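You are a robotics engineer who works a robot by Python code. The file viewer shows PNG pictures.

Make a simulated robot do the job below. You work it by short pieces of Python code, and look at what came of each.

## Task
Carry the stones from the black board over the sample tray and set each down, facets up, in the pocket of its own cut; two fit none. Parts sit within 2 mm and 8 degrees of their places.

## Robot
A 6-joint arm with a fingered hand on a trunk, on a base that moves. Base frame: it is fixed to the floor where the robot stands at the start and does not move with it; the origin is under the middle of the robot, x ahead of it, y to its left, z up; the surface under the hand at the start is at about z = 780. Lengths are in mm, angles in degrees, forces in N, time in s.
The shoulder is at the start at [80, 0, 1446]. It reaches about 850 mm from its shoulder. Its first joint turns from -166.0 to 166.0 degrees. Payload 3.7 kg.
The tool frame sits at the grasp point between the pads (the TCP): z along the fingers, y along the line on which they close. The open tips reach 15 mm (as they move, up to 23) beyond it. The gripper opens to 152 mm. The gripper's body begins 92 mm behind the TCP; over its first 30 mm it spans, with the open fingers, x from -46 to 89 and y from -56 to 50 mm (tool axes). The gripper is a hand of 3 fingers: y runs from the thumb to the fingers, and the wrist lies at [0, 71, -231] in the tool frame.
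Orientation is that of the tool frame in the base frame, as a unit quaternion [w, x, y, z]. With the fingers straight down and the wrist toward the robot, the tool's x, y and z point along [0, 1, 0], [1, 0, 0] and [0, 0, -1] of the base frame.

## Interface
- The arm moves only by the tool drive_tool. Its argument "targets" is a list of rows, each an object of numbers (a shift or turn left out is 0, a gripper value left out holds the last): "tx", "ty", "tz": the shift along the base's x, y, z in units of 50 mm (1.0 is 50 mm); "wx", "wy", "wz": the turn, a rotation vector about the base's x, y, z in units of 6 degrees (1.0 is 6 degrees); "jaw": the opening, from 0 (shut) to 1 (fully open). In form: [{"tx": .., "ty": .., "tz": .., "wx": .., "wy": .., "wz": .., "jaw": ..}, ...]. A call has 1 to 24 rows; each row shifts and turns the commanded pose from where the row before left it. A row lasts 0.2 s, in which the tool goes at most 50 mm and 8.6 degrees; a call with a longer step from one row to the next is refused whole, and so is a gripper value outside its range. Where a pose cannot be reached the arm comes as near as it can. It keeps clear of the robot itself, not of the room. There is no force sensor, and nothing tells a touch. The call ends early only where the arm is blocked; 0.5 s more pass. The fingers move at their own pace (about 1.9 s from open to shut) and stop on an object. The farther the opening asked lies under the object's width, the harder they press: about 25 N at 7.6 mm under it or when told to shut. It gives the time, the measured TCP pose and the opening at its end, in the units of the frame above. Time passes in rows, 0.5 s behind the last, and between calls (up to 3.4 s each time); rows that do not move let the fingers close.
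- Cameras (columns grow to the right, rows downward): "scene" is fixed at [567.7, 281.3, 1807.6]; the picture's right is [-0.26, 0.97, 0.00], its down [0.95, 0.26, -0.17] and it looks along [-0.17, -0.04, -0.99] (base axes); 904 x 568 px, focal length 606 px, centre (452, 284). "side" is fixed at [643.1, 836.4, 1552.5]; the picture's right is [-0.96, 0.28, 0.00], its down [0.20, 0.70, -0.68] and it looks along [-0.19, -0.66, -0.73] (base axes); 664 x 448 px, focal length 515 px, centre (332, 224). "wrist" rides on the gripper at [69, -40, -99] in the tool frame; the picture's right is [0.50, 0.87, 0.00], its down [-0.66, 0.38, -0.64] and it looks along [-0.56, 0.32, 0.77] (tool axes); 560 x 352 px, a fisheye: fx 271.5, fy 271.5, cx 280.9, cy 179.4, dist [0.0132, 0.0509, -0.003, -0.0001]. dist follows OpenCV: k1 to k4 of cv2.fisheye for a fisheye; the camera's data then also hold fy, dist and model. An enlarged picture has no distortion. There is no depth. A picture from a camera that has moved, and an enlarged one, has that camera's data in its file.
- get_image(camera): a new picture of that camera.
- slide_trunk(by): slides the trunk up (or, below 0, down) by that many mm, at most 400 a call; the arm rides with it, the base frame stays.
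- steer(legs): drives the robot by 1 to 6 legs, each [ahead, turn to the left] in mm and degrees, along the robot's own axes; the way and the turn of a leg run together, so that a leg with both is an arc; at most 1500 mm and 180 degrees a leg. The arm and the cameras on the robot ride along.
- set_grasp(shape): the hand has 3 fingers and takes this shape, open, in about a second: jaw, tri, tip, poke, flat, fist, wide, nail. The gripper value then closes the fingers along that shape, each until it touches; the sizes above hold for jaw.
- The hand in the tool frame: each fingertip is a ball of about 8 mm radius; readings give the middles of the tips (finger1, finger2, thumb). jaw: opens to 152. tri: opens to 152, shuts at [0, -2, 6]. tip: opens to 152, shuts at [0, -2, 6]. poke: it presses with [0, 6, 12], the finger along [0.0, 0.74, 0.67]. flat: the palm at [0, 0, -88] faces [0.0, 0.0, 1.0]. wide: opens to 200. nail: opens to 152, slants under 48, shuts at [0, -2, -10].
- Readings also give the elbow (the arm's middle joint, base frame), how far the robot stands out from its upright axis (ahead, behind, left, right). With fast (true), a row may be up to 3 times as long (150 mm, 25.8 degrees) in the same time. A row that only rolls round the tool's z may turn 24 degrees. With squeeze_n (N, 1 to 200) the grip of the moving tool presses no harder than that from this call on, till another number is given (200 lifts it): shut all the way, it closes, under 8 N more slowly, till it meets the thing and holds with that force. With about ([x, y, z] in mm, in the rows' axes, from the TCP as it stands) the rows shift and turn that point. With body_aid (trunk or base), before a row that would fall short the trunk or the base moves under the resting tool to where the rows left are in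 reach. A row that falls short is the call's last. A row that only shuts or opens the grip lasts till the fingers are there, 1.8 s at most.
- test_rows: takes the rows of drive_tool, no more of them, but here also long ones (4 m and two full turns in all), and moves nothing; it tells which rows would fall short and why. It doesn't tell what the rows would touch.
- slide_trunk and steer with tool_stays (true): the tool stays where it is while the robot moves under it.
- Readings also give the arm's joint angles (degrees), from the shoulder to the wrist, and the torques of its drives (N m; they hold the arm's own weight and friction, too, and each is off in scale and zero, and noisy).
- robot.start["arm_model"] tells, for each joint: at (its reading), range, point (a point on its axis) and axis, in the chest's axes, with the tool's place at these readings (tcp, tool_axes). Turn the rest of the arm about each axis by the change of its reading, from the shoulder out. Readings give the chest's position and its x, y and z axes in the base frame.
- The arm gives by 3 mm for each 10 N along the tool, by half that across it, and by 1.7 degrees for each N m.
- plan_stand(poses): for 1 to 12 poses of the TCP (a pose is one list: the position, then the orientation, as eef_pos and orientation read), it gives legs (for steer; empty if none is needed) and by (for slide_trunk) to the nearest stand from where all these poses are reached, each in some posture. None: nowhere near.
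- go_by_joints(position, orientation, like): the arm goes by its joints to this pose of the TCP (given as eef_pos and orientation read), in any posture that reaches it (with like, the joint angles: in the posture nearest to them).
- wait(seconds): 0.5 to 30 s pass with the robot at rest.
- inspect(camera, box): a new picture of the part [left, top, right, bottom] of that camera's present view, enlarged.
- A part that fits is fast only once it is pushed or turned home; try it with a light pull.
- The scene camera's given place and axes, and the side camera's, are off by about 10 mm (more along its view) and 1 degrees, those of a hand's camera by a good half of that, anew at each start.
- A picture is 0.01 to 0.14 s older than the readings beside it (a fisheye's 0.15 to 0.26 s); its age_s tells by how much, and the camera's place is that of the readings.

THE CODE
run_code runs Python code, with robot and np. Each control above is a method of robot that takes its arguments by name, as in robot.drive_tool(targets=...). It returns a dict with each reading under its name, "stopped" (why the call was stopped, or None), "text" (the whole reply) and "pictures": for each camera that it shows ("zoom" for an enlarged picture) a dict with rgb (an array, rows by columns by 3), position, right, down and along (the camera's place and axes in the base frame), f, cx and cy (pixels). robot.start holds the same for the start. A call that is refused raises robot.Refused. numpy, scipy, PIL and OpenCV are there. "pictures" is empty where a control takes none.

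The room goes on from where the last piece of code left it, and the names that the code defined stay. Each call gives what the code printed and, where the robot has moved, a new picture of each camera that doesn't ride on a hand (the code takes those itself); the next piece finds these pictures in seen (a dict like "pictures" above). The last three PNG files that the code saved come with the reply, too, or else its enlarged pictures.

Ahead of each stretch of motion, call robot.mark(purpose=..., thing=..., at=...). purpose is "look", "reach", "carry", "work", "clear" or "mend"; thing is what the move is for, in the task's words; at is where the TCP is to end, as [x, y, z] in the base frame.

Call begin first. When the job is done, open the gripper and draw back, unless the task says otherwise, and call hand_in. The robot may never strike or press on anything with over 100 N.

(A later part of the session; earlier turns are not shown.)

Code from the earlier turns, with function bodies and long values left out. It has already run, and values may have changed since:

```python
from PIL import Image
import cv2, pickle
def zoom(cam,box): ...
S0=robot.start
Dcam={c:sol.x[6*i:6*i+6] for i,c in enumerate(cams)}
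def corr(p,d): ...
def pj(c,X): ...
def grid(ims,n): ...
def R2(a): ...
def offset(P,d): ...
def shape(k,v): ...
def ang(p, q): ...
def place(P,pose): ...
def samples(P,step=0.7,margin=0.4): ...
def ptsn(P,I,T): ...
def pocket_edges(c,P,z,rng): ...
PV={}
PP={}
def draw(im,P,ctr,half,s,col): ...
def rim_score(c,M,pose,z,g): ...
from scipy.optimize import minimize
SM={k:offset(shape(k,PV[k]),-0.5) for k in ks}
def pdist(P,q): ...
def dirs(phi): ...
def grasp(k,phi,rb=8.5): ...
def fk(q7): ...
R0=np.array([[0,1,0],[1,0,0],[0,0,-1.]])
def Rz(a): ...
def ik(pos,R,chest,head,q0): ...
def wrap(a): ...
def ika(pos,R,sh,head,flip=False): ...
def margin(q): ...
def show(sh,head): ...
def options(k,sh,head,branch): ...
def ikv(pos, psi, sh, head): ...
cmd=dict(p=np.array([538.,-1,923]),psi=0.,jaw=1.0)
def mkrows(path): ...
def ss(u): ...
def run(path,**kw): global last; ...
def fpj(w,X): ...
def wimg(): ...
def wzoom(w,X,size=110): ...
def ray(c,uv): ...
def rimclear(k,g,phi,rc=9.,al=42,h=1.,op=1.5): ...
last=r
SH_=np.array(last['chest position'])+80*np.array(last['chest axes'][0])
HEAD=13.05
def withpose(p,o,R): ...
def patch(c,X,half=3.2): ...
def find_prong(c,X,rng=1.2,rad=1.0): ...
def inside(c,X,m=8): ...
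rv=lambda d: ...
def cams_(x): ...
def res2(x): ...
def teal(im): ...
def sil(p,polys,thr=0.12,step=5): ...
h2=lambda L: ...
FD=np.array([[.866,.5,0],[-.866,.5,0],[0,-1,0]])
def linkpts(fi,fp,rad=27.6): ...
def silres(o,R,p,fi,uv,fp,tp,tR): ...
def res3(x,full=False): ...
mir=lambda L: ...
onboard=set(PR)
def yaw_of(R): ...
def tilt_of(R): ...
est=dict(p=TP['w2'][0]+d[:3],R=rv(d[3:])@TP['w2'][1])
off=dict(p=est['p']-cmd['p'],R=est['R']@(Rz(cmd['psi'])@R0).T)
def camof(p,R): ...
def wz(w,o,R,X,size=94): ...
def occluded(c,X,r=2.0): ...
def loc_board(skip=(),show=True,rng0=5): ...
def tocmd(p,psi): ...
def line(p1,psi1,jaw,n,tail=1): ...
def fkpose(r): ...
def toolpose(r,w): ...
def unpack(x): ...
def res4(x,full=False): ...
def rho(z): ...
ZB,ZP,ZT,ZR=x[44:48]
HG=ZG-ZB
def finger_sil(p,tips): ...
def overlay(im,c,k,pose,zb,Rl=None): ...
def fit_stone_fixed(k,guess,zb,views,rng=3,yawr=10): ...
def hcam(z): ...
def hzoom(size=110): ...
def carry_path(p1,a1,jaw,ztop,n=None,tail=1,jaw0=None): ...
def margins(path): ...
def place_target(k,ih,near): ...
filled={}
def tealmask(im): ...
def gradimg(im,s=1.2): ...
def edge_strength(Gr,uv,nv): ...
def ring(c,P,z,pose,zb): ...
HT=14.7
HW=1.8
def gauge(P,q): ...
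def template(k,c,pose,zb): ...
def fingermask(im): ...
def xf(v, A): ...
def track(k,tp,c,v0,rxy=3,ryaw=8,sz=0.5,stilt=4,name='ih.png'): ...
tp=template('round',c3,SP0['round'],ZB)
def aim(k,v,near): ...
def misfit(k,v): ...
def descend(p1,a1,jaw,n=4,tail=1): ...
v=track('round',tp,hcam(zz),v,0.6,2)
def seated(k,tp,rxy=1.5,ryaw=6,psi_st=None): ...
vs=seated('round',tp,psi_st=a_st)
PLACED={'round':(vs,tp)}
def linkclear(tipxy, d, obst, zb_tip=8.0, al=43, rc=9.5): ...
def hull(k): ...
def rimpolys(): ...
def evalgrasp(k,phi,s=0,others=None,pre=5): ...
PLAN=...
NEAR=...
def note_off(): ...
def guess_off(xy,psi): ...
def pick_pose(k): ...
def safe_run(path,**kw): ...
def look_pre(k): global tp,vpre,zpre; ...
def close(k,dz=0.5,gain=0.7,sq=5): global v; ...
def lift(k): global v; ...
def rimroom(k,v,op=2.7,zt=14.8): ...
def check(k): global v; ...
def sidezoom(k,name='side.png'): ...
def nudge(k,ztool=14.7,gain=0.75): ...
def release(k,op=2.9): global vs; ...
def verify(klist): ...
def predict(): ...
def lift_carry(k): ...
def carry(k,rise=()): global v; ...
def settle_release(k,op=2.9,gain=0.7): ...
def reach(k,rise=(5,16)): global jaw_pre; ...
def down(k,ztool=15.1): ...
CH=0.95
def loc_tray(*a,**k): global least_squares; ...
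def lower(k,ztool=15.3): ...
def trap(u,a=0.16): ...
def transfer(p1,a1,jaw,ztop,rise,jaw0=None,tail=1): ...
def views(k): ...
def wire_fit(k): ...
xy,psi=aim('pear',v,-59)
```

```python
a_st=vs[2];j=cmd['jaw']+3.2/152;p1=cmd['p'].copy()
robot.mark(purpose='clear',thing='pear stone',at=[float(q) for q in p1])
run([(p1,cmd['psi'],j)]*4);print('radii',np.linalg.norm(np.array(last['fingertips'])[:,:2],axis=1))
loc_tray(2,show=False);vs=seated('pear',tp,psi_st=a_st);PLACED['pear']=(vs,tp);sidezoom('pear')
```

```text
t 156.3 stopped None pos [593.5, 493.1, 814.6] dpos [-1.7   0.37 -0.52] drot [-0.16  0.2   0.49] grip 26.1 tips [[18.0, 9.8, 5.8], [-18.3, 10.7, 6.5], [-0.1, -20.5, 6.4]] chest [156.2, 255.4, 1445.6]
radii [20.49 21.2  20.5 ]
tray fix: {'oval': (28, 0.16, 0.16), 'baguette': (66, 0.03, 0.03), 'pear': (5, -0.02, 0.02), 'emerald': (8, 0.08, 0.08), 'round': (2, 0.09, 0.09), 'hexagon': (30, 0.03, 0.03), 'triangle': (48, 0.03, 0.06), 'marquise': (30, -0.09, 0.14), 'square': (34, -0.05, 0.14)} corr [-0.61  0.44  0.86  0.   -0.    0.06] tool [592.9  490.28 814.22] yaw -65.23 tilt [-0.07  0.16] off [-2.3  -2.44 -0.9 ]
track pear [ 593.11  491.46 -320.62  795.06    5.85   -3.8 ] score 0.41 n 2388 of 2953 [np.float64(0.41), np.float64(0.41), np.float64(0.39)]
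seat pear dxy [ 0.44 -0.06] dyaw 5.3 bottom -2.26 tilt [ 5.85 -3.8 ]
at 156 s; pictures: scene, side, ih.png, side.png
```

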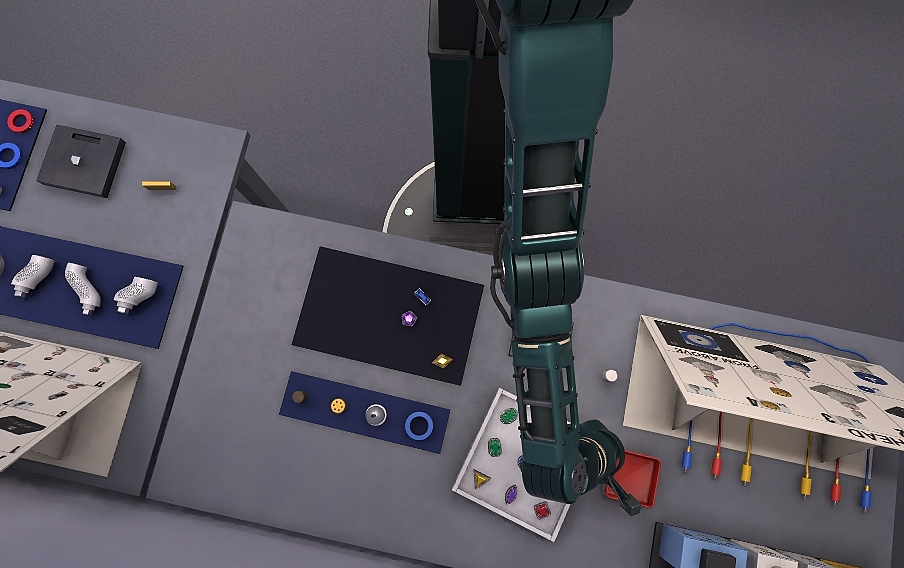

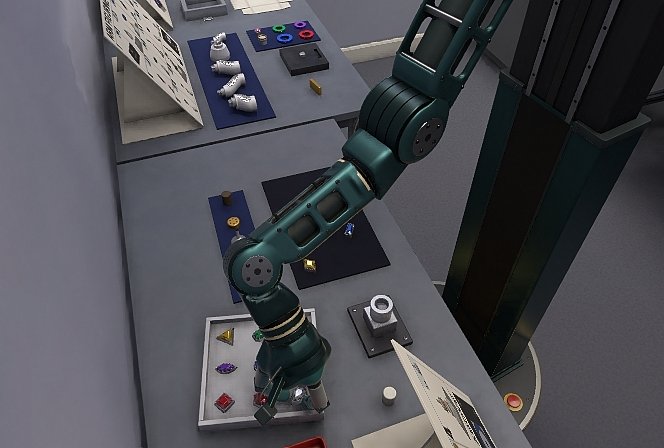

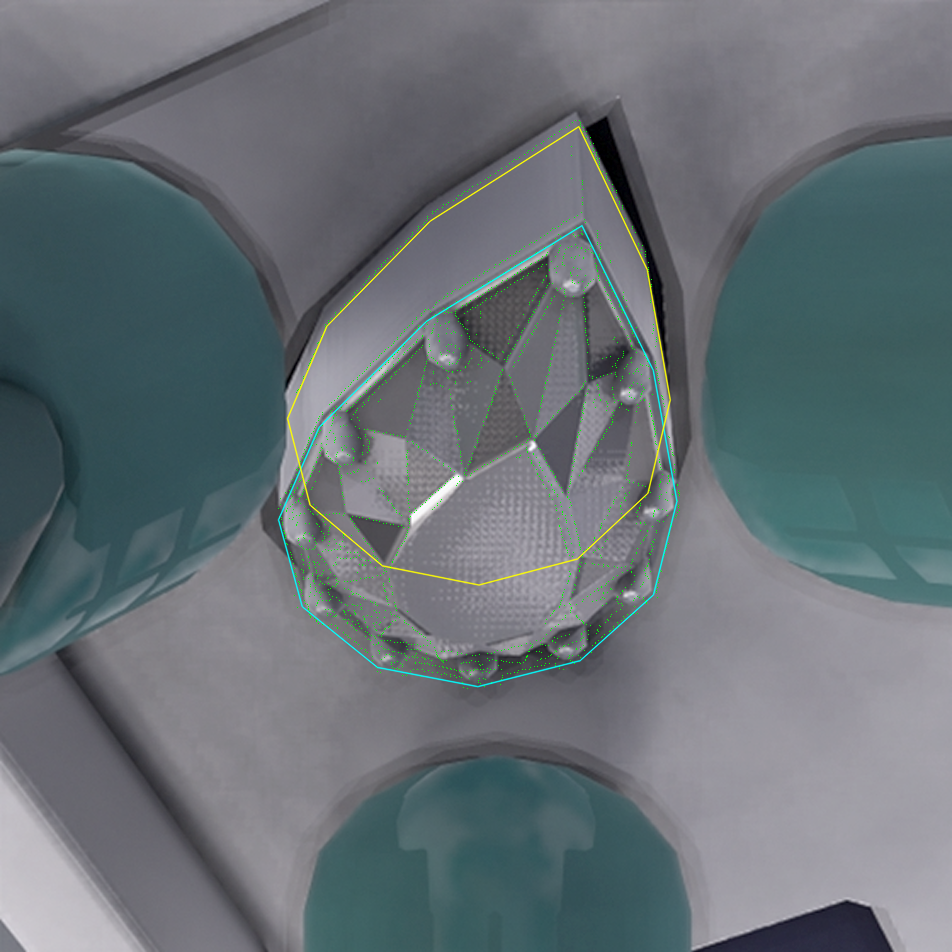

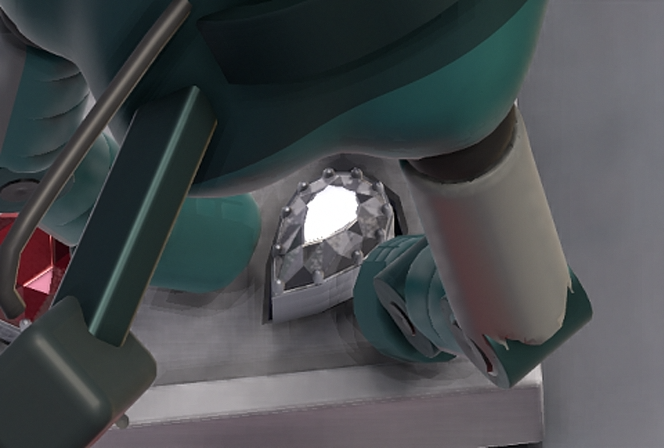

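```python
def joint_fit(k,tpk,cs,v0,name='jf.png'):
    A,B=tpk['A'],tpk['B'];Gs_=[gradimg(c['rgb'],1.2) for c in cs];fm=[fingermask(c['rgb']) for c in cs]
    def sc(v):
        s=0
        for i,c in enumerate(cs):
            m=(A[:,2]>9.5) if i else np.ones(len(A),bool);u=pj(c,xf(v,A[m]));t=pj(c,xf(v,B[m]))-u;t/=np.linalg.norm(t,axis=1)[:,None]+1e-9;n=np.c_[t[:,1],-t[:,0]]
            ui=np.clip(np.round(u).astype(int),0,[c['rgb'].shape[1]-1,c['rgb'].shape[0]-1]);ok=fm[i][ui[:,1],ui[:,0]]==0
            s+=np.sum(ok*np.tanh((edge_strength(Gs_[i],u,n)-0.7*edge_strength(Gs_[i],u,t))/0.3))/len(u)
        return s
    rs=np.random.RandomState(0);out=[]
    for i in range(25):
        x0=v0+rs.randn(6)*[.4,.4,1,.6,3,3]*(i>0)
        so=minimize(lambda v:-sc(v),x0,method='Nelder-Mead',options=dict(initial_simplex=x0+np.vstack([np.zeros(6),np.diag([.3,.3,1.5,.4,2,2])]),maxfev=400,xatol=.02,fatol=1e-4));out.append((so.fun,so.x))
    out.sort(key=lambda o:o[0]);[print(round(o[0],3),o[1]) for o in out[:4]];v=out[0][1];ims=[]
    for c in cs:
        u0=pj(c,np.r_[PP[k][:2],ZT+3]);s=c['f']/np.linalg.norm(np.r_[PP[k][:2],ZT]-c['o']);S=800/(44*s);M=np.float32([[S,0,400-S*u0[0]],[0,S,400-S*u0[1]]]);im=cv2.warpAffine(c['rgb'],M,(800,800),flags=cv2.INTER_CUBIC);im=(255*(im/255.)**0.8).astype(np.uint8)
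        for X,col in((xf(v,np.c_[SM[k],np.full(len(SM[k]),HG)]),(0,255,255)),(xf(v,np.c_[SM[k],np.full(len(SM[k]),HW)]),(255,255,0)),(np.c_[place(offset(shape(k,PV[k]),CH),PP[k]),np.full(len(SM[k]),ZT)],(255,0,0))):
            cv2.polylines(im,[np.round(((pj(c,X)-u0)*S+400)*16).astype(np.int32)],True,col,1,cv2.LINE_AA,4)
        ims.append(im)
    Image.fromarray(np.hstack(ims)).save(name);return v
o,Rc=camof(est['p'],est['R']);cw=withpose(wz(wimg(),o,Rc,np.r_[PP['pear'][:2],ZT+5],94),o,Rc);cs=[cw,views('pear')[1]]
vp=joint_fit('pear',tp,cs,vs+[0,0,0,0,2,-2])
Xb=xf(vp,np.c_[SM['pear'],np.full(11,HW)]);Pin=place(shape('pear',PV['pear']),PP['pear'])
for m,X in zip(SM['pear'],Xb): print(m,X[:2],'z %.1f'%(X[2]-ZT),'outside inner by %.2f'%pdist(Pin,X[:2])[0])
```

```text
-1.192 [ 593.16  491.83 -320.9   794.78    9.14   -5.07]
-1.192 [ 593.17  491.84 -320.88  794.8     9.18   -5.05]
-1.192 [ 593.16  491.83 -320.91  794.78    9.16   -5.06]
-1.192 [ 593.16  491.84 -320.93  794.81    9.11   -5.05]
[17.84  0.  ] [607.51 503.99] z 2.4 outside inner by 1.96
[10.87  5.56] [598.63 503.97] z 1.6 outside inner by 1.25
[3.39 9.13] [590.62 502.1 ] z 0.6 outside inner by 0.57
[-2.94  9.87] [585.28 498.77] z -0.4 outside inner by -0.12
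[-8.44  7.52] [582.55 493.56] z -1.5 outside inner by -1.11
[-11.7    2.76] [583.05 487.88] z -2.4 outside inner by -2.12
[-11.7   -2.76] [586.55 483.63] z -2.8 outside inner by -2.13
[-8.44 -7.52] [592.07 481.97] z -2.6 outside inner by -1.47
[-2.94 -9.87] [597.79 483.55] z -1.8 outside inner by -0.58
[ 3.39 -9.13] [602.19 488.03] z -0.7 outside inner by -0.23
[10.87 -5.56] [605.67 495.4 ] z 0.8 outside inner by -0.37
at 156 s; pictures: jf.png
```

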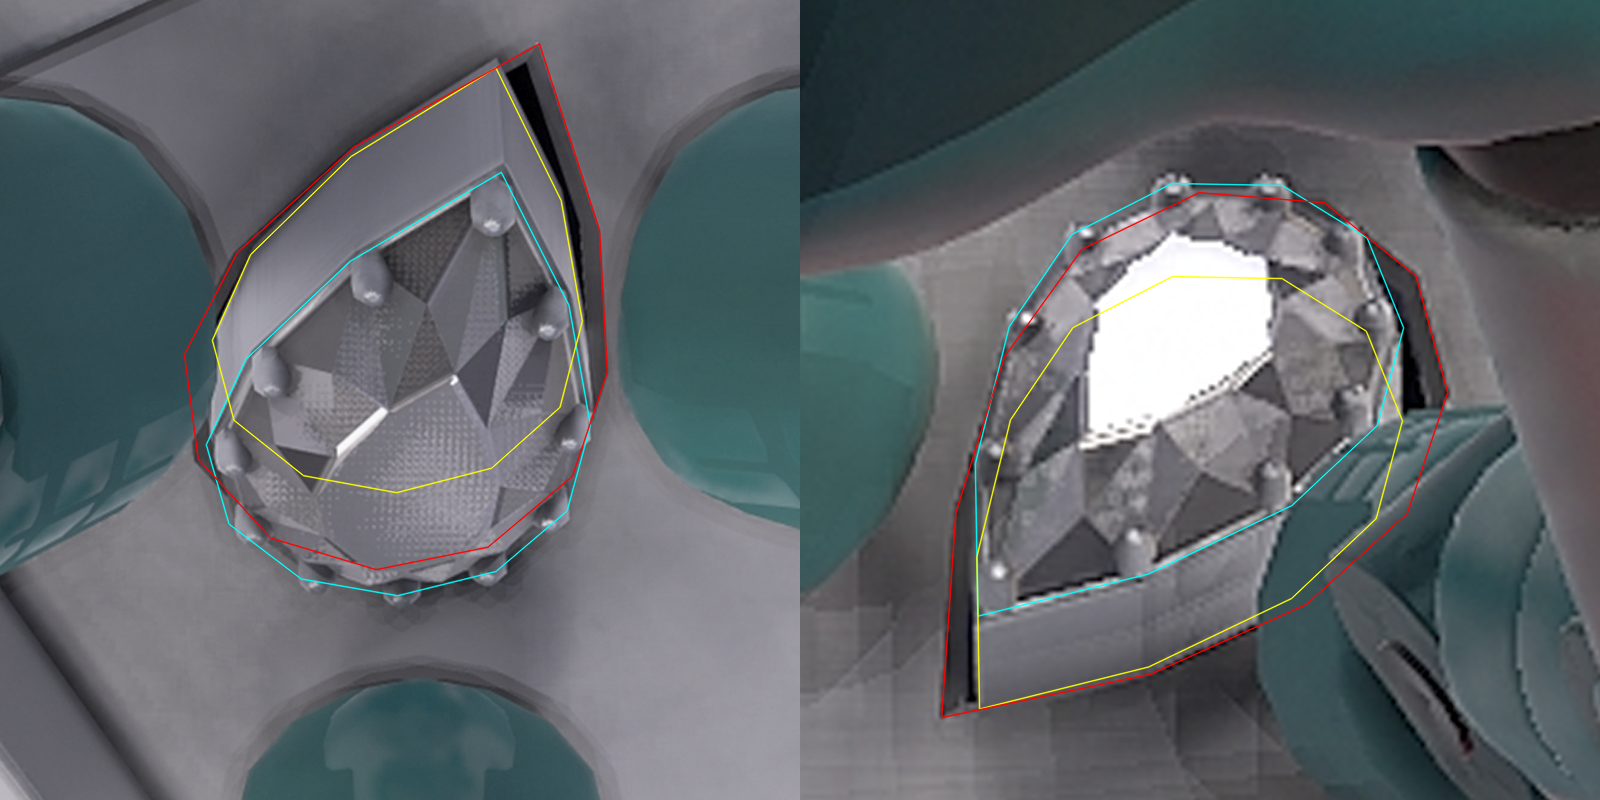

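```python
from scipy.spatial import ConvexHull
def surf(k,v):
    pts=[]
    for sc_,z in [(1,z) for z in np.arange(HW,HG+.01,.5)]+[(1,HG)]+[(s_,np.interp(s_,[.47,1],[HT,HG])) for s_ in np.arange(0,1,.04)]:
        P=SM[k]*max(sc_,.02);I,T_=samples(P,0.4,0);pts.append(np.c_[ptsn(P,I,T_)[0],np.full(len(I),z)])
    return xf(v,np.vstack(pts))
Spear=surf('pear',vp);Sseat=surf('pear',np.r_[PP['pear'],ZT-5,0,0]);Shex=surf('hexagon',np.r_[PP['hexagon'],ZT-5,0,0])
Ht=est['R'];tipsT=np.array(last['fingertips'])
def probe(dp):
    P=est['p']+dp+tipsT@Ht.T;out=[]
    for i,q in enumerate(P):
        d=np.linalg.norm(Spear-q,axis=1);j=d.argmin();n=(Spear[j]-q)/d[j];dd=(Ht@FD[i])[:2]
        s='f%d gap %.1f'%(i,d[j]-7.7)
        if i==2:
            loc=(Spear[j][:2]-vp[:2])@R2(vp[2]);s+=' at (%.1f,%.1f) az %.0f down %.0f rim %.1f seatgap %.1f'%(*loc,np.degrees(np.arctan2(n[1],n[0]))%360,-np.degrees(np.arcsin(n[2])),linkclear(q[:2],dd,rimpolys(),q[2]-ZT),np.linalg.norm(Sseat-q,axis=1).min()-7.7)
        if i==0: s+=' hex %.1f'%(np.linalg.norm(Shex-q,axis=1).min()-8)
        out.append(s)
    print(np.array(dp),' | '.join(out))
for dp in([0,0,0],[2,0.5,1.5],[5,1,3],[8,1,3.5],[9,0.5,3.5],[9,-1,3],[9,-2,2.3],[9,-3,1.6],[7,-2,2.3],[7,-3,1.6]): probe(np.array(dp,float))
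```

```text
[0. 0. 0.] f0 gap 2.4 hex 16.1 | f1 gap 4.3 | f2 gap 2.3 at (2.9,9.1) az 304 down 12 rim 0.3 seatgap 3.6
[2.  0.5 1.5] f0 gap 4.3 hex 14.8 | f1 gap 4.0 | f2 gap 2.3 at (3.3,8.9) az 295 down 20 rim 0.5 seatgap 4.1
[5. 1. 3.] f0 gap 7.3 hex 12.8 | f1 gap 3.8 | f2 gap 2.5 at (4.8,8.2) az 286 down 28 rim 0.6 seatgap 4.7
[8.  1.  3.5] f0 gap 10.2 hex 10.4 | f1 gap 3.4 | f2 gap 1.9 at (7.4,7.0) az 286 down 31 rim 0.4 seatgap 4.8
[9.  0.5 3.5] f0 gap 11.2 hex 9.5 | f1 gap 3.6 | f2 gap 1.3 at (8.1,6.6) az 286 down 32 rim 0.7 seatgap 4.3
[ 9. -1.  3.] f0 gap 11.5 hex 9.0 | f1 gap 4.4 | f2 gap -0.2 at (7.8,6.8) az 286 down 36 rim 1.5 seatgap 2.9
[ 9.  -2.   2.3] f0 gap 11.7 hex 8.5 | f1 gap 4.7 | f2 gap -1.4 at (7.8,6.8) az 289 down 35 rim 1.9 seatgap 1.8
[ 9.  -3.   1.6] f0 gap 11.9 hex 8.0 | f1 gap 5.1 | f2 gap -2.6 at (7.4,7.0) az 288 down 36 rim 2.2 seatgap 0.6
[ 7.  -2.   2.3] f0 gap 9.9 hex 10.2 | f1 gap 5.1 | f2 gap -0.9 at (5.9,7.7) az 288 down 35 rim 2.2 seatgap 2.0
[ 7.  -3.   1.6] f0 gap 10.1 hex 9.7 | f1 gap 5.5 | f2 gap -2.1 at (5.5,7.9) az 286 down 35 rim 2.6 seatgap 0.8
at 156 s; pictures: none, as the robot has not moved
```

```python
print(cmd,est,off)
print({k:last[k] for k in last if k not in('pictures','text')})
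sidezoom('pear')
```

```text
{'p': array([595.2 , 492.73, 815.12]), 'psi': np.float64(-65.89620282764957), 'jaw': np.float64(0.16686460967646244)} {'p': array([592.9 , 490.28, 814.22]), 'R': array([[ 0.91,  0.42, -0.  ],
       [ 0.42, -0.91, -0.  ],
       [-0.  , -0.  , -1.  ]])} {'p': array([-2.3 , -2.44, -0.9 ]), 'R': array([[ 1.  , -0.01,  0.  ],
       [ 0.01,  1.  ,  0.  ],
       [-0.  , -0.  ,  1.  ]])}
{'stopped': None, 't': 156.3, 'eef_pos': [593.5, 493.1, 814.6], 'orientation': [0.001, 0.977, 0.213, -0.002], 'grip_width': 26.1, 'shape': 'jaw', 'fingertips': [[18.0, 9.8, 5.8], [-18.3, 10.7, 6.5], [-0.1, -20.5, 6.4]], 'joint angles': [-8.8, 25.8, 0.0, 47.7, 40.7, -79.3, 77.4], 'joint torques': [-0.52, 10.08, -1.38, 4.09, 0.44, 0.19, 0.05], 'elbow': [399.8, 341.8, 1154.0], "joints allow a turn about the tool's z of": [70.0, -30.0], 'trunk travel left (down, up)': [-806.0, 34.0], 'robot x, y, heading': [153.6, 255.2, 13.0], 'stands out': [568.0, 268.0, 304.0, 304.0], 'chest position': [156.2, 255.4, 1445.6], 'chest axes': [[0.9741, 0.2262, 0.0], [-0.2262, 0.9741, 0.0], [0.0, 0.0, 1.0]]}
at 156 s; pictures: side.png
```

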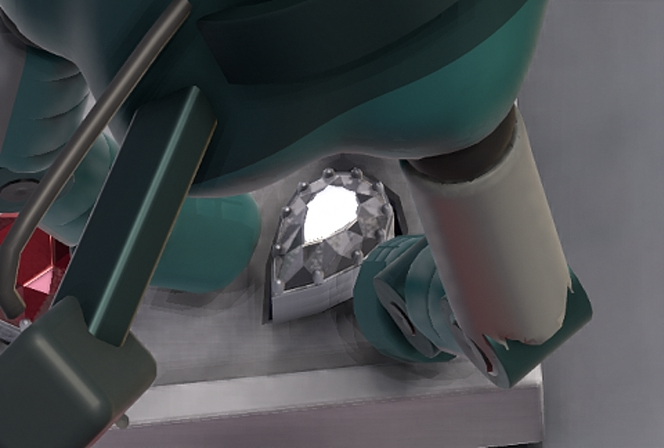

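```python
for dp in [(0,0,0),(2,.3,1.7),(5,.7,3.3),(8.5,.3,3.7),(9,-1,3),(9,-2,2.3),(9,-3,1.6)]: probe(np.array(dp,float))
```

```text
[0. 0. 0.] f0 gap 2.4 hex 16.1 | f1 gap 4.3 | f2 gap 2.3 at (2.9,9.1) az 304 down 12 rim 0.3 seatgap 3.6
[2.  0.3 1.7] f0 gap 4.5 hex 14.8 | f1 gap 4.2 | f2 gap 2.2 at (3.3,8.9) az 295 down 22 rim 0.8 seatgap 4.0
[5.  0.7 3.3] f0 gap 7.5 hex 12.8 | f1 gap 4.2 | f2 gap 2.3 at (4.8,8.2) az 287 down 30 rim 1.0 seatgap 4.7
[8.5 0.3 3.7] f0 gap 10.9 hex 10.0 | f1 gap 3.9 | f2 gap 1.3 at (7.8,6.8) az 287 down 34 rim 1.0 seatgap 4.4
[ 9. -1.  3.] f0 gap 11.5 hex 9.0 | f1 gap 4.4 | f2 gap -0.2 at (7.8,6.8) az 286 down 36 rim 1.5 seatgap 2.9
[ 9.  -2.   2.3] f0 gap 11.7 hex 8.5 | f1 gap 4.7 | f2 gap -1.4 at (7.8,6.8) az 289 down 35 rim 1.9 seatgap 1.8
[ 9.  -3.   1.6] f0 gap 11.9 hex 8.0 | f1 gap 5.1 | f2 gap -2.6 at (7.4,7.0) az 288 down 36 rim 2.2 seatgap 0.6
at 156 s; pictures: none, as the robot has not moved
```

```python
p0=cmd['p'].copy();a=cmd['psi'];j=cmd['jaw']
dps=[(2,.3,1.7),(5,.7,3.3),(8.5,.3,3.7),(9,-1,3),(9,-2,2.3),(9,-3,1.6)]
path=[(p0+np.array(d),a,j) for d in dps];path+= [path[-1]]*3
robot.mark(purpose='mend',thing='pear stone',at=[float(q) for q in path[-1][0]])
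run(path,squeeze_n=5)
print('fk-cmd',fkpose(last)[0]-cmd['p'])
loc_tray(2.5,show=False);print(est['p'])
vs=seated('pear',tp,psi_st=-325.9);sidezoom('pear')
```

```text
t 158.2 stopped None pos [603.1, 490.6, 815.6] dpos [-1.1   0.87 -1.12] drot [-0.16  0.2   0.49] grip 26.1 tips [[18.0, 9.8, 5.8], [-18.3, 10.7, 6.5], [-0.1, -20.5, 6.4]] chest [156.1, 255.4, 1445.6]
fk-cmd [-0.47  0.51 -1.11]
tray fix: {'oval': (25, 0.08, 0.08), 'baguette': (37, 0.04, 0.04), 'pear': (7, 0.04, 0.04), 'emerald': (21, 0.04, 0.04), 'round': (7, 0.12, 0.12), 'hexagon': (27, 0.08, 0.08), 'triangle': (24, 0.03, 0.05), 'marquise': (24, -0.08, 0.12), 'square': (18, -0.07, 0.08)} corr [ 0.77 -0.31 -0.51  0.   -0.    0.04] tool [602.67 486.97 815.31] yaw -65.28 tilt [-0.1   0.18] off [-1.52 -2.75 -1.41]
[602.67 486.97 815.31]
track pear [ 592.69  491.34 -324.38  792.72    0.68   -0.75] score 0.48 n 1615 of 2953 [np.float64(0.48), np.float64(0.38), np.float64(0.48)]
seat pear dxy [ 0.01 -0.18] dyaw 1.5 bottom -4.60 tilt [ 0.68 -0.75]
at 158 s; pictures: scene, side, ih.png, side.png
```

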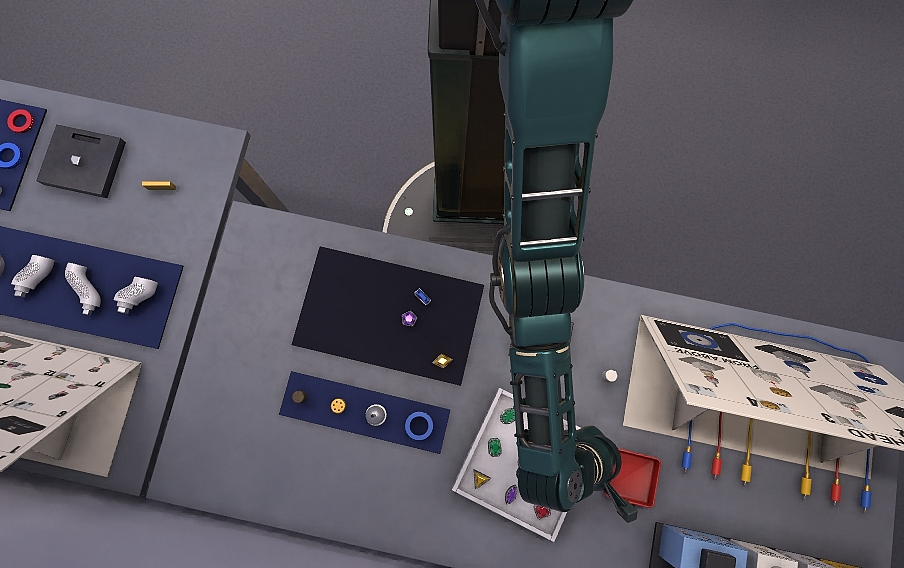

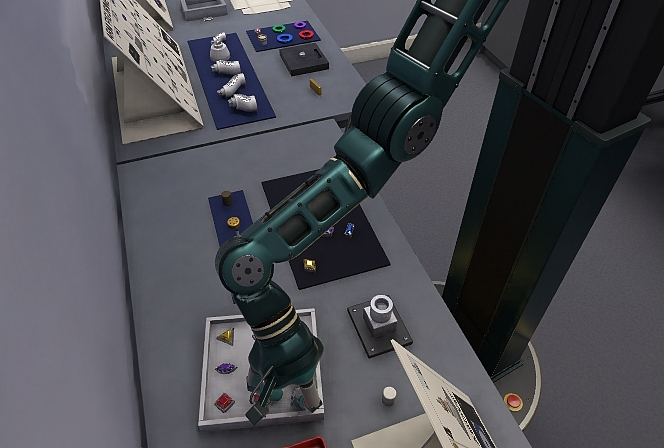

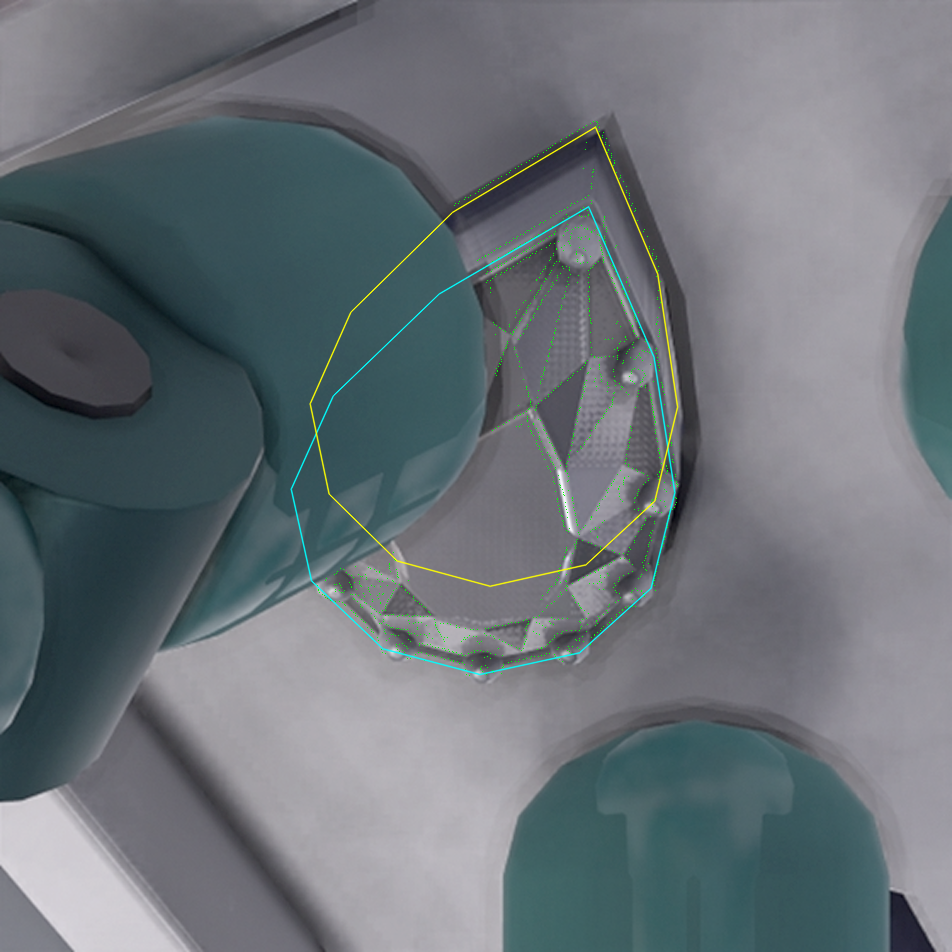

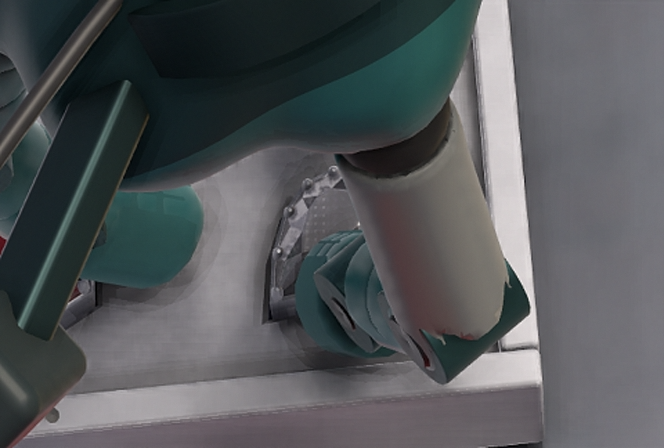

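```python
PLACED['pear']=(vs,tp)
print(pick_pose('baguette'),PLAN['baguette'],NEAR['baguette'],onboard,filled)
print(SM['baguette'],HG,HW,CH)
print(shape('baguette',PV['baguette']))
```

```text
(array([419.31, 196.44]), np.float64(-120.07181991046978), np.float64(14.705835957935053)) (0, 0) (-120, -101) {'pent', 'rhomb', 'baguette'} {'round': 1, 'triangle': 1, 'marquise': 1, 'hexagon': 1, 'square': 1, 'emerald': 1, 'oval': 1, 'pear': 1}
[[ 14.88   5.49]
 [ 13.93   6.44]
 [-13.93   6.44]
 [-14.88   5.49]
 [-14.88  -5.49]
 [-13.93  -6.44]
 [ 13.93  -6.44]
 [ 14.88  -5.49]] 9.874096388751013 1.8 0.95
[[ 15.38   5.7 ]
 [ 14.14   6.94]
 [-14.14   6.94]
 [-15.38   5.7 ]
 [-15.38  -5.7 ]
 [-14.14  -6.94]
 [ 14.14  -6.94]
 [ 15.38  -5.7 ]]
at 158 s; pictures: none, as the robot has not moved
```

```python
reach('baguette')
print(est['p'])
ims=wire_fit('pear');Image.fromarray(grid(ims,3)).save('wf.png')
```

```text
baguette [419.31 196.44] -120.07181991046978 open 23.811671915870107
margins [35, 32, 30, 28, 27, 27, 26, 26, 25, 23, 21, 20, 20, 20, 20, 20, 20]
t 161.7 stopped None pos [418.4, 198.5, 822.5] dpos [-0.32  0.73 -1.59] drot [0.06 0.22 0.13] grip 23.1 tips [[17.0, 10.0, 5.7], [-16.9, 9.5, 6.2], [-0.1, -20.5, 5.9]] chest [156.0, 255.4, 1445.6]
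board fix: ['pent', 'baguette'] n 8 med err 0.05 p90 0.19 corr [ 0.68  1.02 -2.02 -0.03  0.08  0.09] tool [420.   197.46 822.86] yaw -119.99 tilt [0.13 0.29] off [ 1.28 -0.31 -1.23]
[420.   197.46 822.86]
pear dxy [ 0.22 -0.09] dyaw 2.1 bottom -4.30 score 1.11
at 162 s; pictures: scene, side, wf.png
```

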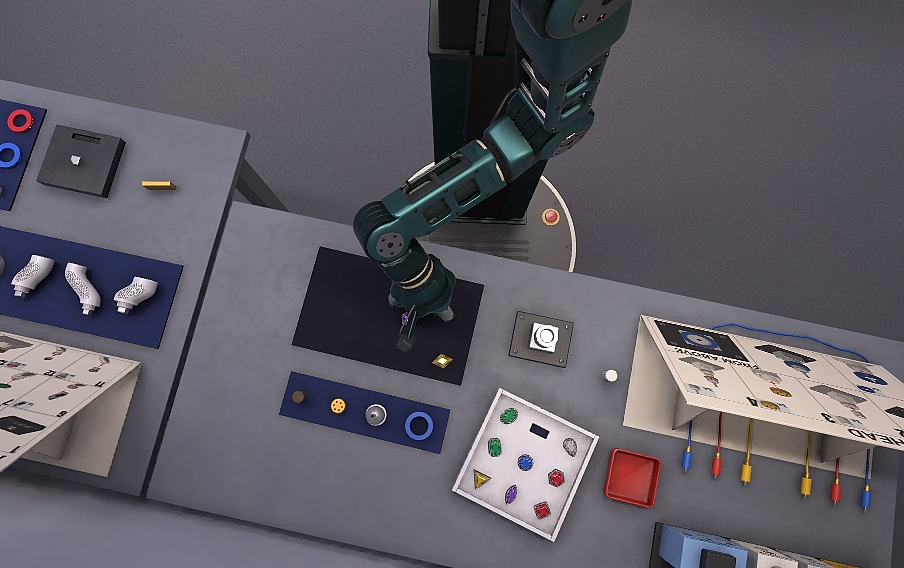

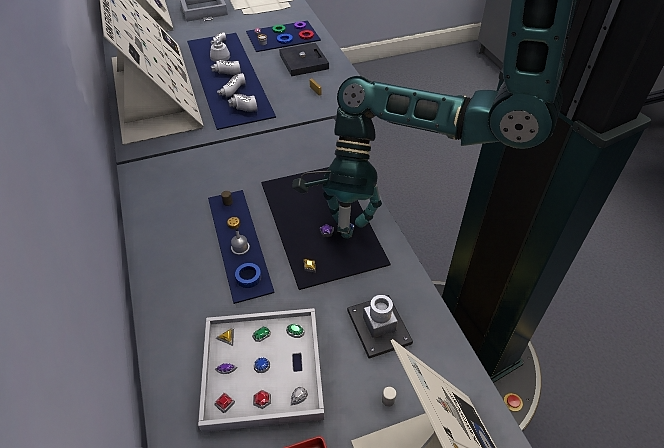

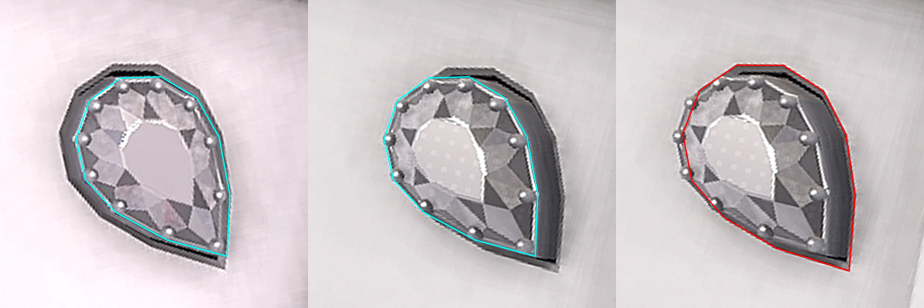

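```python
down('baguette',14.6)
```

```text
t 163.4 stopped None pos [416.5, 197.7, 801.0] dpos [-1.63  0.46 -0.08] drot [-0.05  0.25  0.2 ] grip 23.1 tips [[17.0, 10.0, 5.7], [-16.9, 9.5, 6.2], [-0.1, -20.5, 5.9]] chest [156.1, 255.2, 1445.6]
fk [418.74 197.33 801.38] fk-cmd [0.61 0.09 0.3 ]
board fix: ['pent', 'baguette'] n 9 med err 0.06 p90 0.21 corr [-0.77  0.38  1.02 -0.03  0.02  0.17] tool [418.54 196.82 801.5 ] yaw -119.92 tilt [0.03 0.2 ] off [ 0.42 -0.42  0.42]
stone seen [-0.01  0.03  0.37] 4 0.14 | hand error [-0.77  0.38] yaw 0.2 tool over board 15.62
at 163 s; pictures: scene, side, pre.png
```

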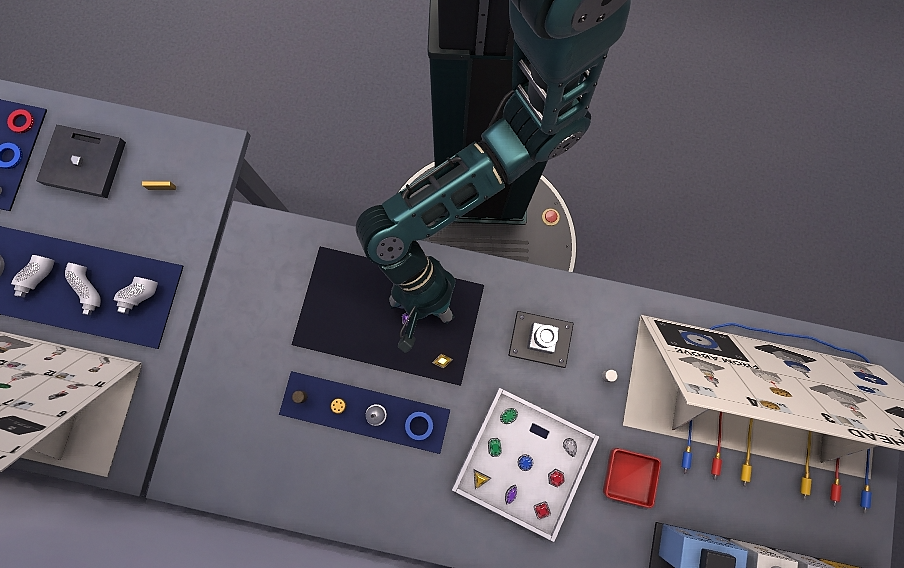

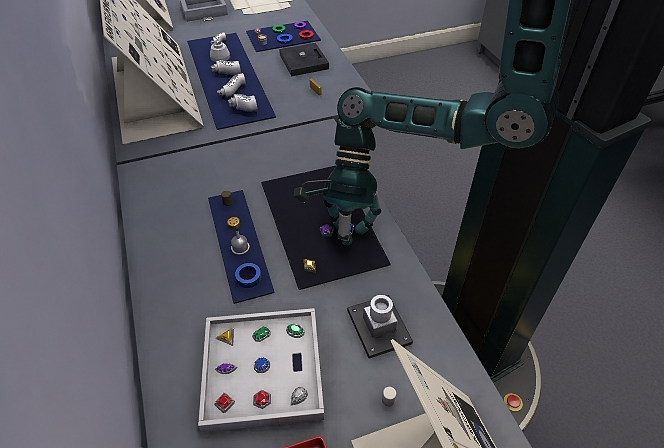

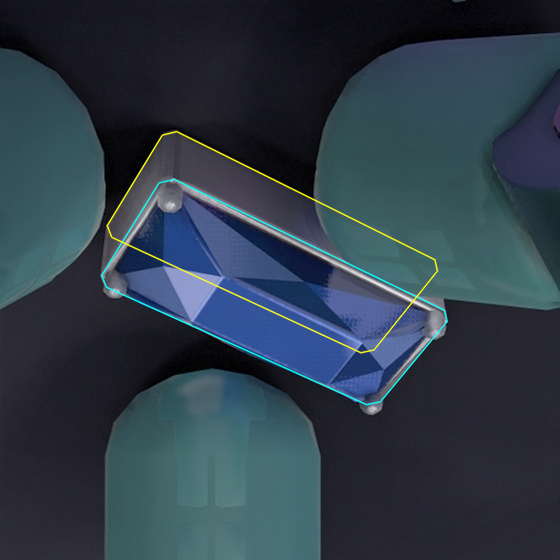

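```python
close('baguette',dz=-0.4)
print('vpre',vpre,'v',v)
```

```text
t 164.7 stopped None pos [416.5, 197.9, 801.0] dpos [-2.17  0.92  0.02] drot [-0.05  0.25  0.2 ] grip 12.4 tips [[13.3, 7.4, 6.7], [-12.7, 6.7, 6.4], [-0.3, -12.8, 5.3]] chest [156.2, 255.3, 1445.6]
radii [15.22 14.36 12.8 ] expected 14.7 fk-cmd [0.11 0.39 0.35]
board fix: ['pent'] n 5 med err 0.06 p90 0.26 corr [-0.39 -0.08  0.99 -0.02  0.01  0.21] tool [418.69 196.47 802.39] yaw -119.88 tilt [0.03 0.2 ] off [ 0.03 -0.51  1.41]
tool over board 16.51
track baguette [  7.96  -0.17 178.02 -15.99  -0.19   0.5 ] score 0.66 n 1451 of 2643 [np.float64(0.65), np.float64(0.66), np.float64(0.65)]
vpre [  6.4    0.82 180.22 -15.62   0.     0.  ] v [  7.96  -0.17 178.02 -15.99  -0.19   0.5 ]
at 165 s; pictures: scene, side, ih.png
```

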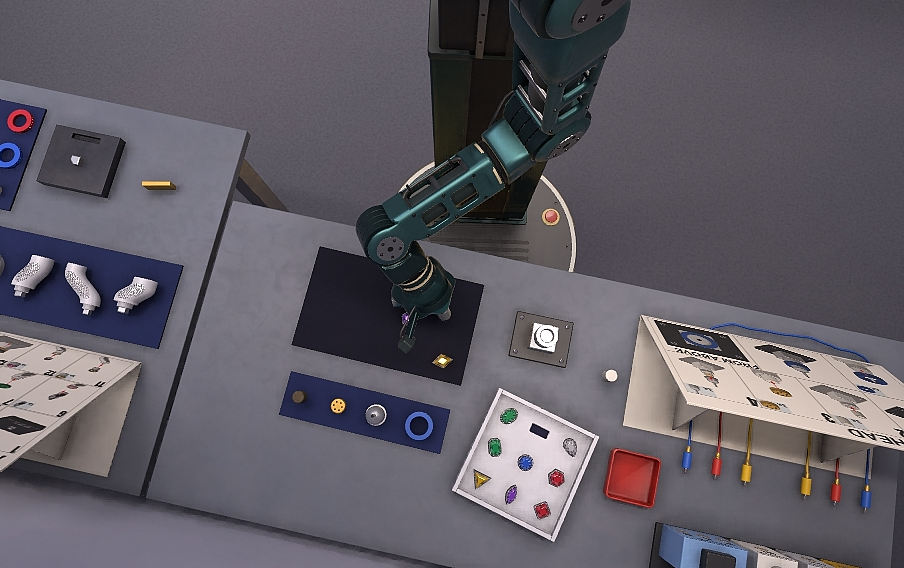

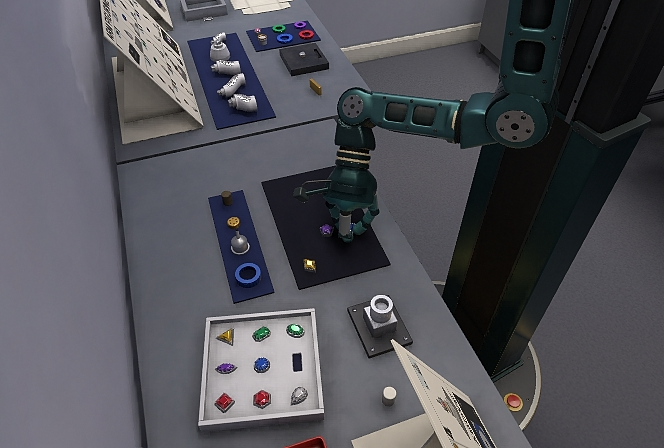

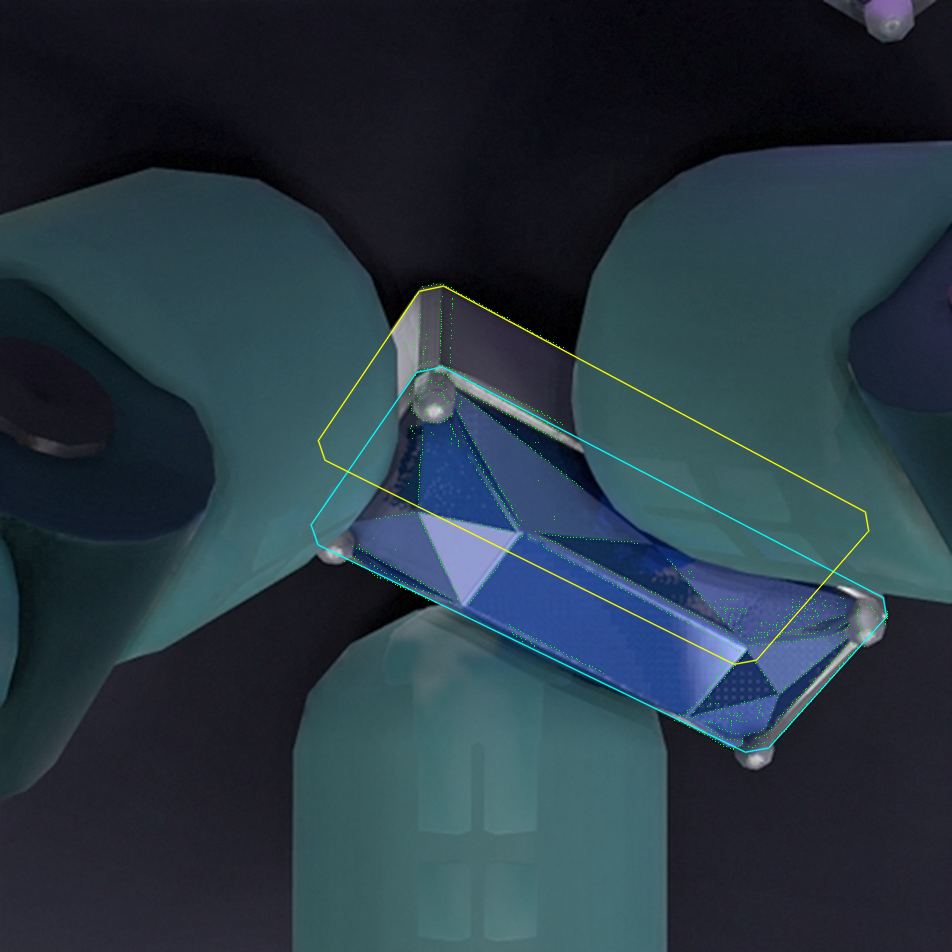

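```python
lift_carry('baguette')
print(v)
```

```text
t 165.9 stopped None pos [418.0, 198.3, 822.6] dpos [-0.67  1.32 -0.38] drot [-0.05  0.25  0.09] grip 12.7 tips [[13.3, 7.4, 6.7], [-12.7, 6.7, 6.4], [-0.3, -12.8, 5.3]] chest [156.1, 255.3, 1445.6]
radii [15.22 14.36 12.8 ]
track baguette [  8.26  -0.14 178.22 -15.08   0.34   1.27] score 0.62 n 1302 of 2643 [np.float64(0.62), np.float64(0.62), np.float64(0.62)]
baguette [584.01 445.38] -99.11838437207456
margins [19, 20, 24, 28, 32, 35, 37, 39, 42, 44, 45, 45, 45, 45, 45]
t 168.9 stopped None pos [583.8, 448.4, 831.6] dpos [-1.55  0.65 -0.85] drot [0.   0.   0.34] grip 12.7 tips [[13.3, 7.4, 6.7], [-12.7, 6.7, 6.4], [-0.3, -12.8, 5.3]] chest [156.3, 255.4, 1445.6]
radii [15.22 14.36 12.8 ] fk-cmd [ 0.95 -0.04 -0.84]
tray fix: {'oval': (6, 0.04, 0.04), 'baguette': (4, -0.02, 0.04), 'pear': (25, 0.0, 0.04), 'emerald': (36, -0.04, 0.08), 'round': (21, 0.04, 0.04), 'triangle': (58, 0.0, 0.0)} corr [ 0.78 -0.59 -0.36  0.   -0.    0.07] tool [584.79 444.79 830.97] yaw -98.89 tilt [ 0.09 -0.1 ] off [-0.55 -2.96 -1.48]
track baguette [  8.39  -0.   178.28 -15.08   0.91   1.34] score 0.59 n 1414 of 2643 [np.float64(0.59), np.float64(0.59), np.float64(0.59)]
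misfit [ 1.01 -0.74] yaw 0.30 stone bottom over tray 18.55 tool over tray 33.64
rim room (held, open) [[32.6, 35.0], [0.7, -1.1], [17.1, 17.1]]
[  8.39  -0.   178.28 -15.08   0.91   1.34]
at 169 s; pictures: scene, side, tr.png, ih.png
```

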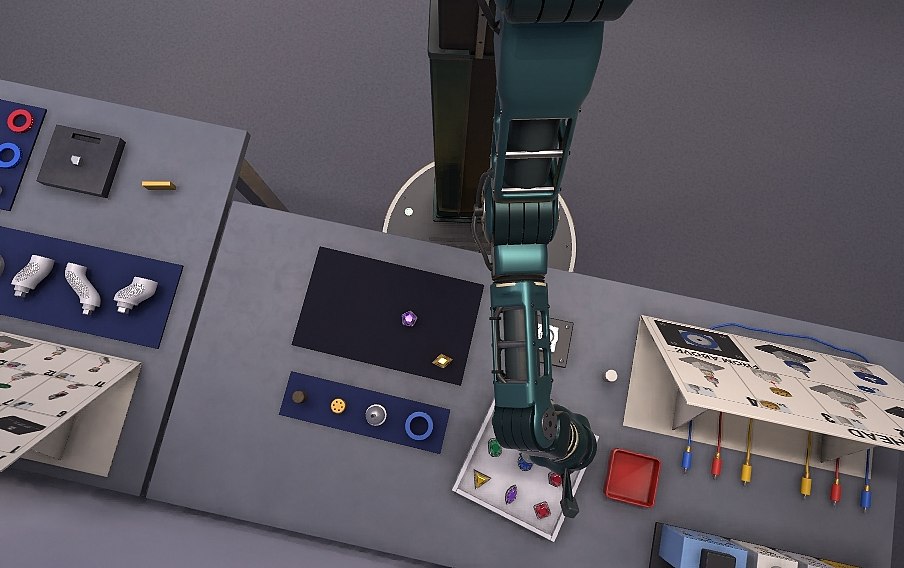

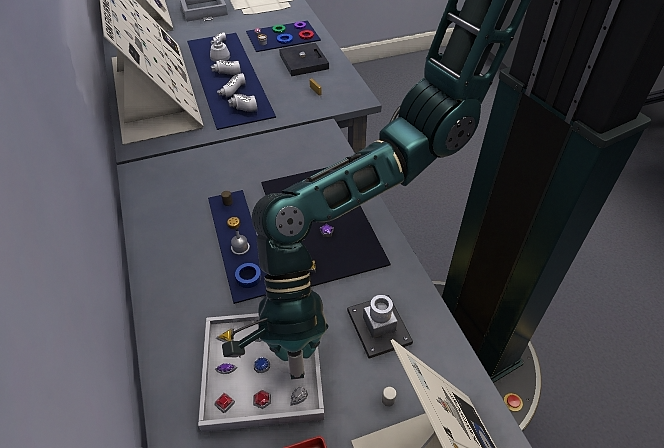

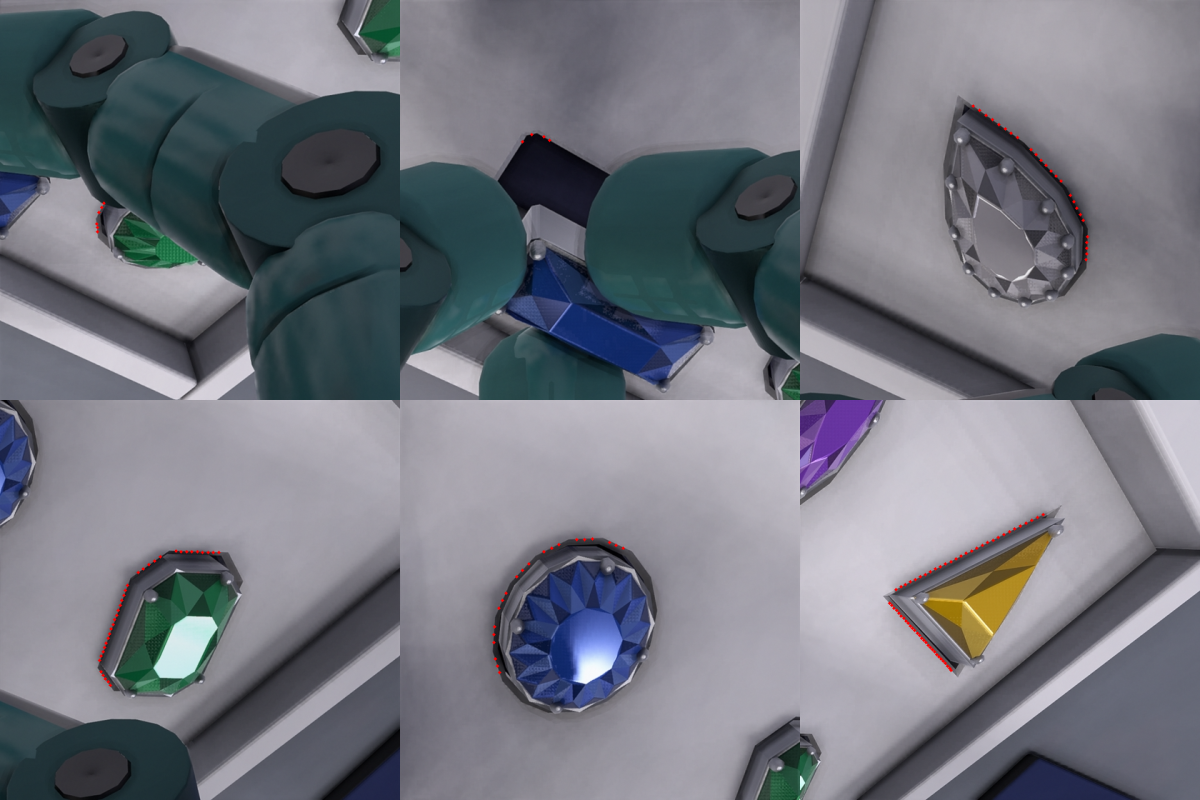

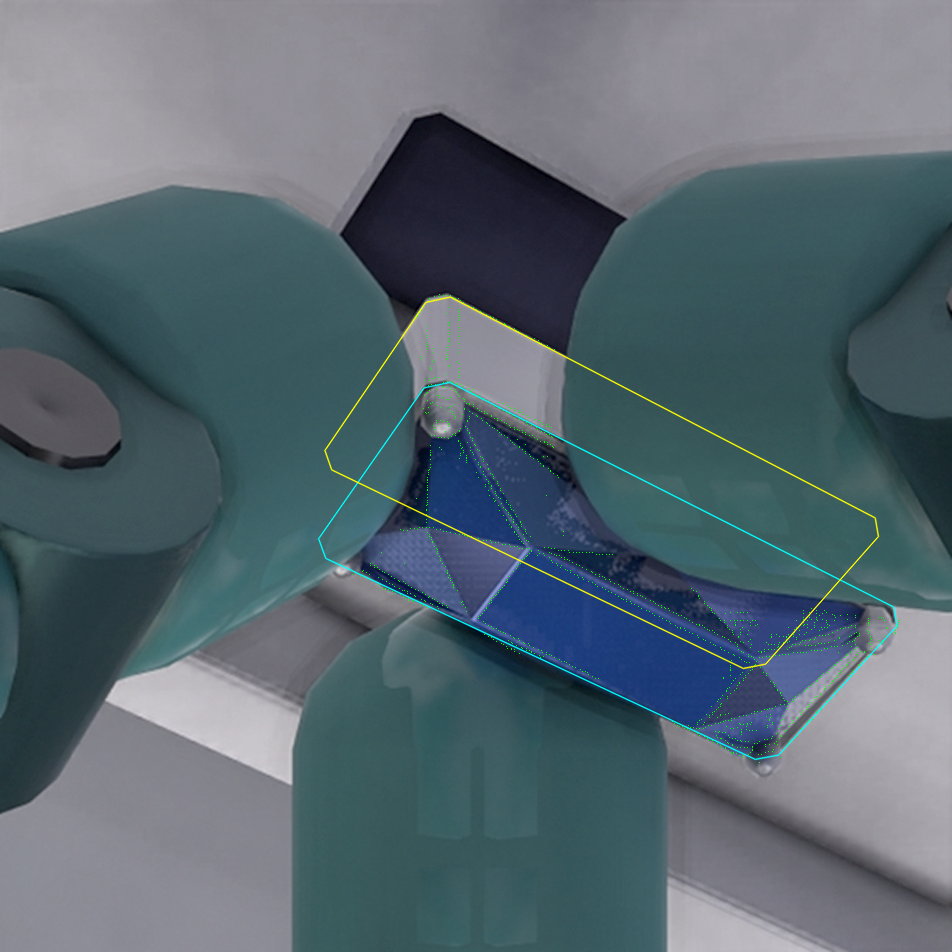

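```python
for zt in (15,15.5,16,16.5,17,17.5): print(zt,end=' ');rimroom('baguette',v,2.8,zt)
H=est['R']@R0.T;b=est['p']+H@xf(v,np.array([[0,0,6.]]))[0]
ims=[]
for cam in ('side',):
    base=corr(S0['pictures'][cam],Dcam[cam]);u=pj(base,b);z=zoom(cam,[u[0]-40,u[1]-27,u[0]+40,u[1]+27]);c=corr(z,Dcam[cam]);im=z['rgb'].copy()
    for zz_,col in((HG,(0,255,255)),(HW,(255,255,0))):
        X=est['p']+xf(v,np.c_[SM['baguette'],np.full(8,zz_)])@H.T
        cv2.polylines(im,[np.round(pj(c,X)*16).astype(np.int32)],True,col,1,cv2.LINE_AA,4)
    Image.fromarray(np.hstack([z['rgb'],im])).save('s2.png')
```

```text
15 rim room (held, open) [[32.6, 35.1], [0.9, -1.0], [17.1, 17.1]]
15.5 rim room (held, open) [[32.6, 35.1], [1.2, -0.7], [17.2, 17.1]]
16 rim room (held, open) [[32.6, 35.1], [1.5, -0.4], [17.2, 17.1]]
16.5 rim room (held, open) [[32.6, 35.1], [1.8, -0.0], [17.2, 17.1]]
17 rim room (held, open) [[32.6, 35.1], [2.1, 0.3], [17.2, 17.1]]
17.5 rim room (held, open) [[32.7, 35.1], [2.4, 0.6], [17.2, 17.2]]
at 169 s; pictures: s2.png
```

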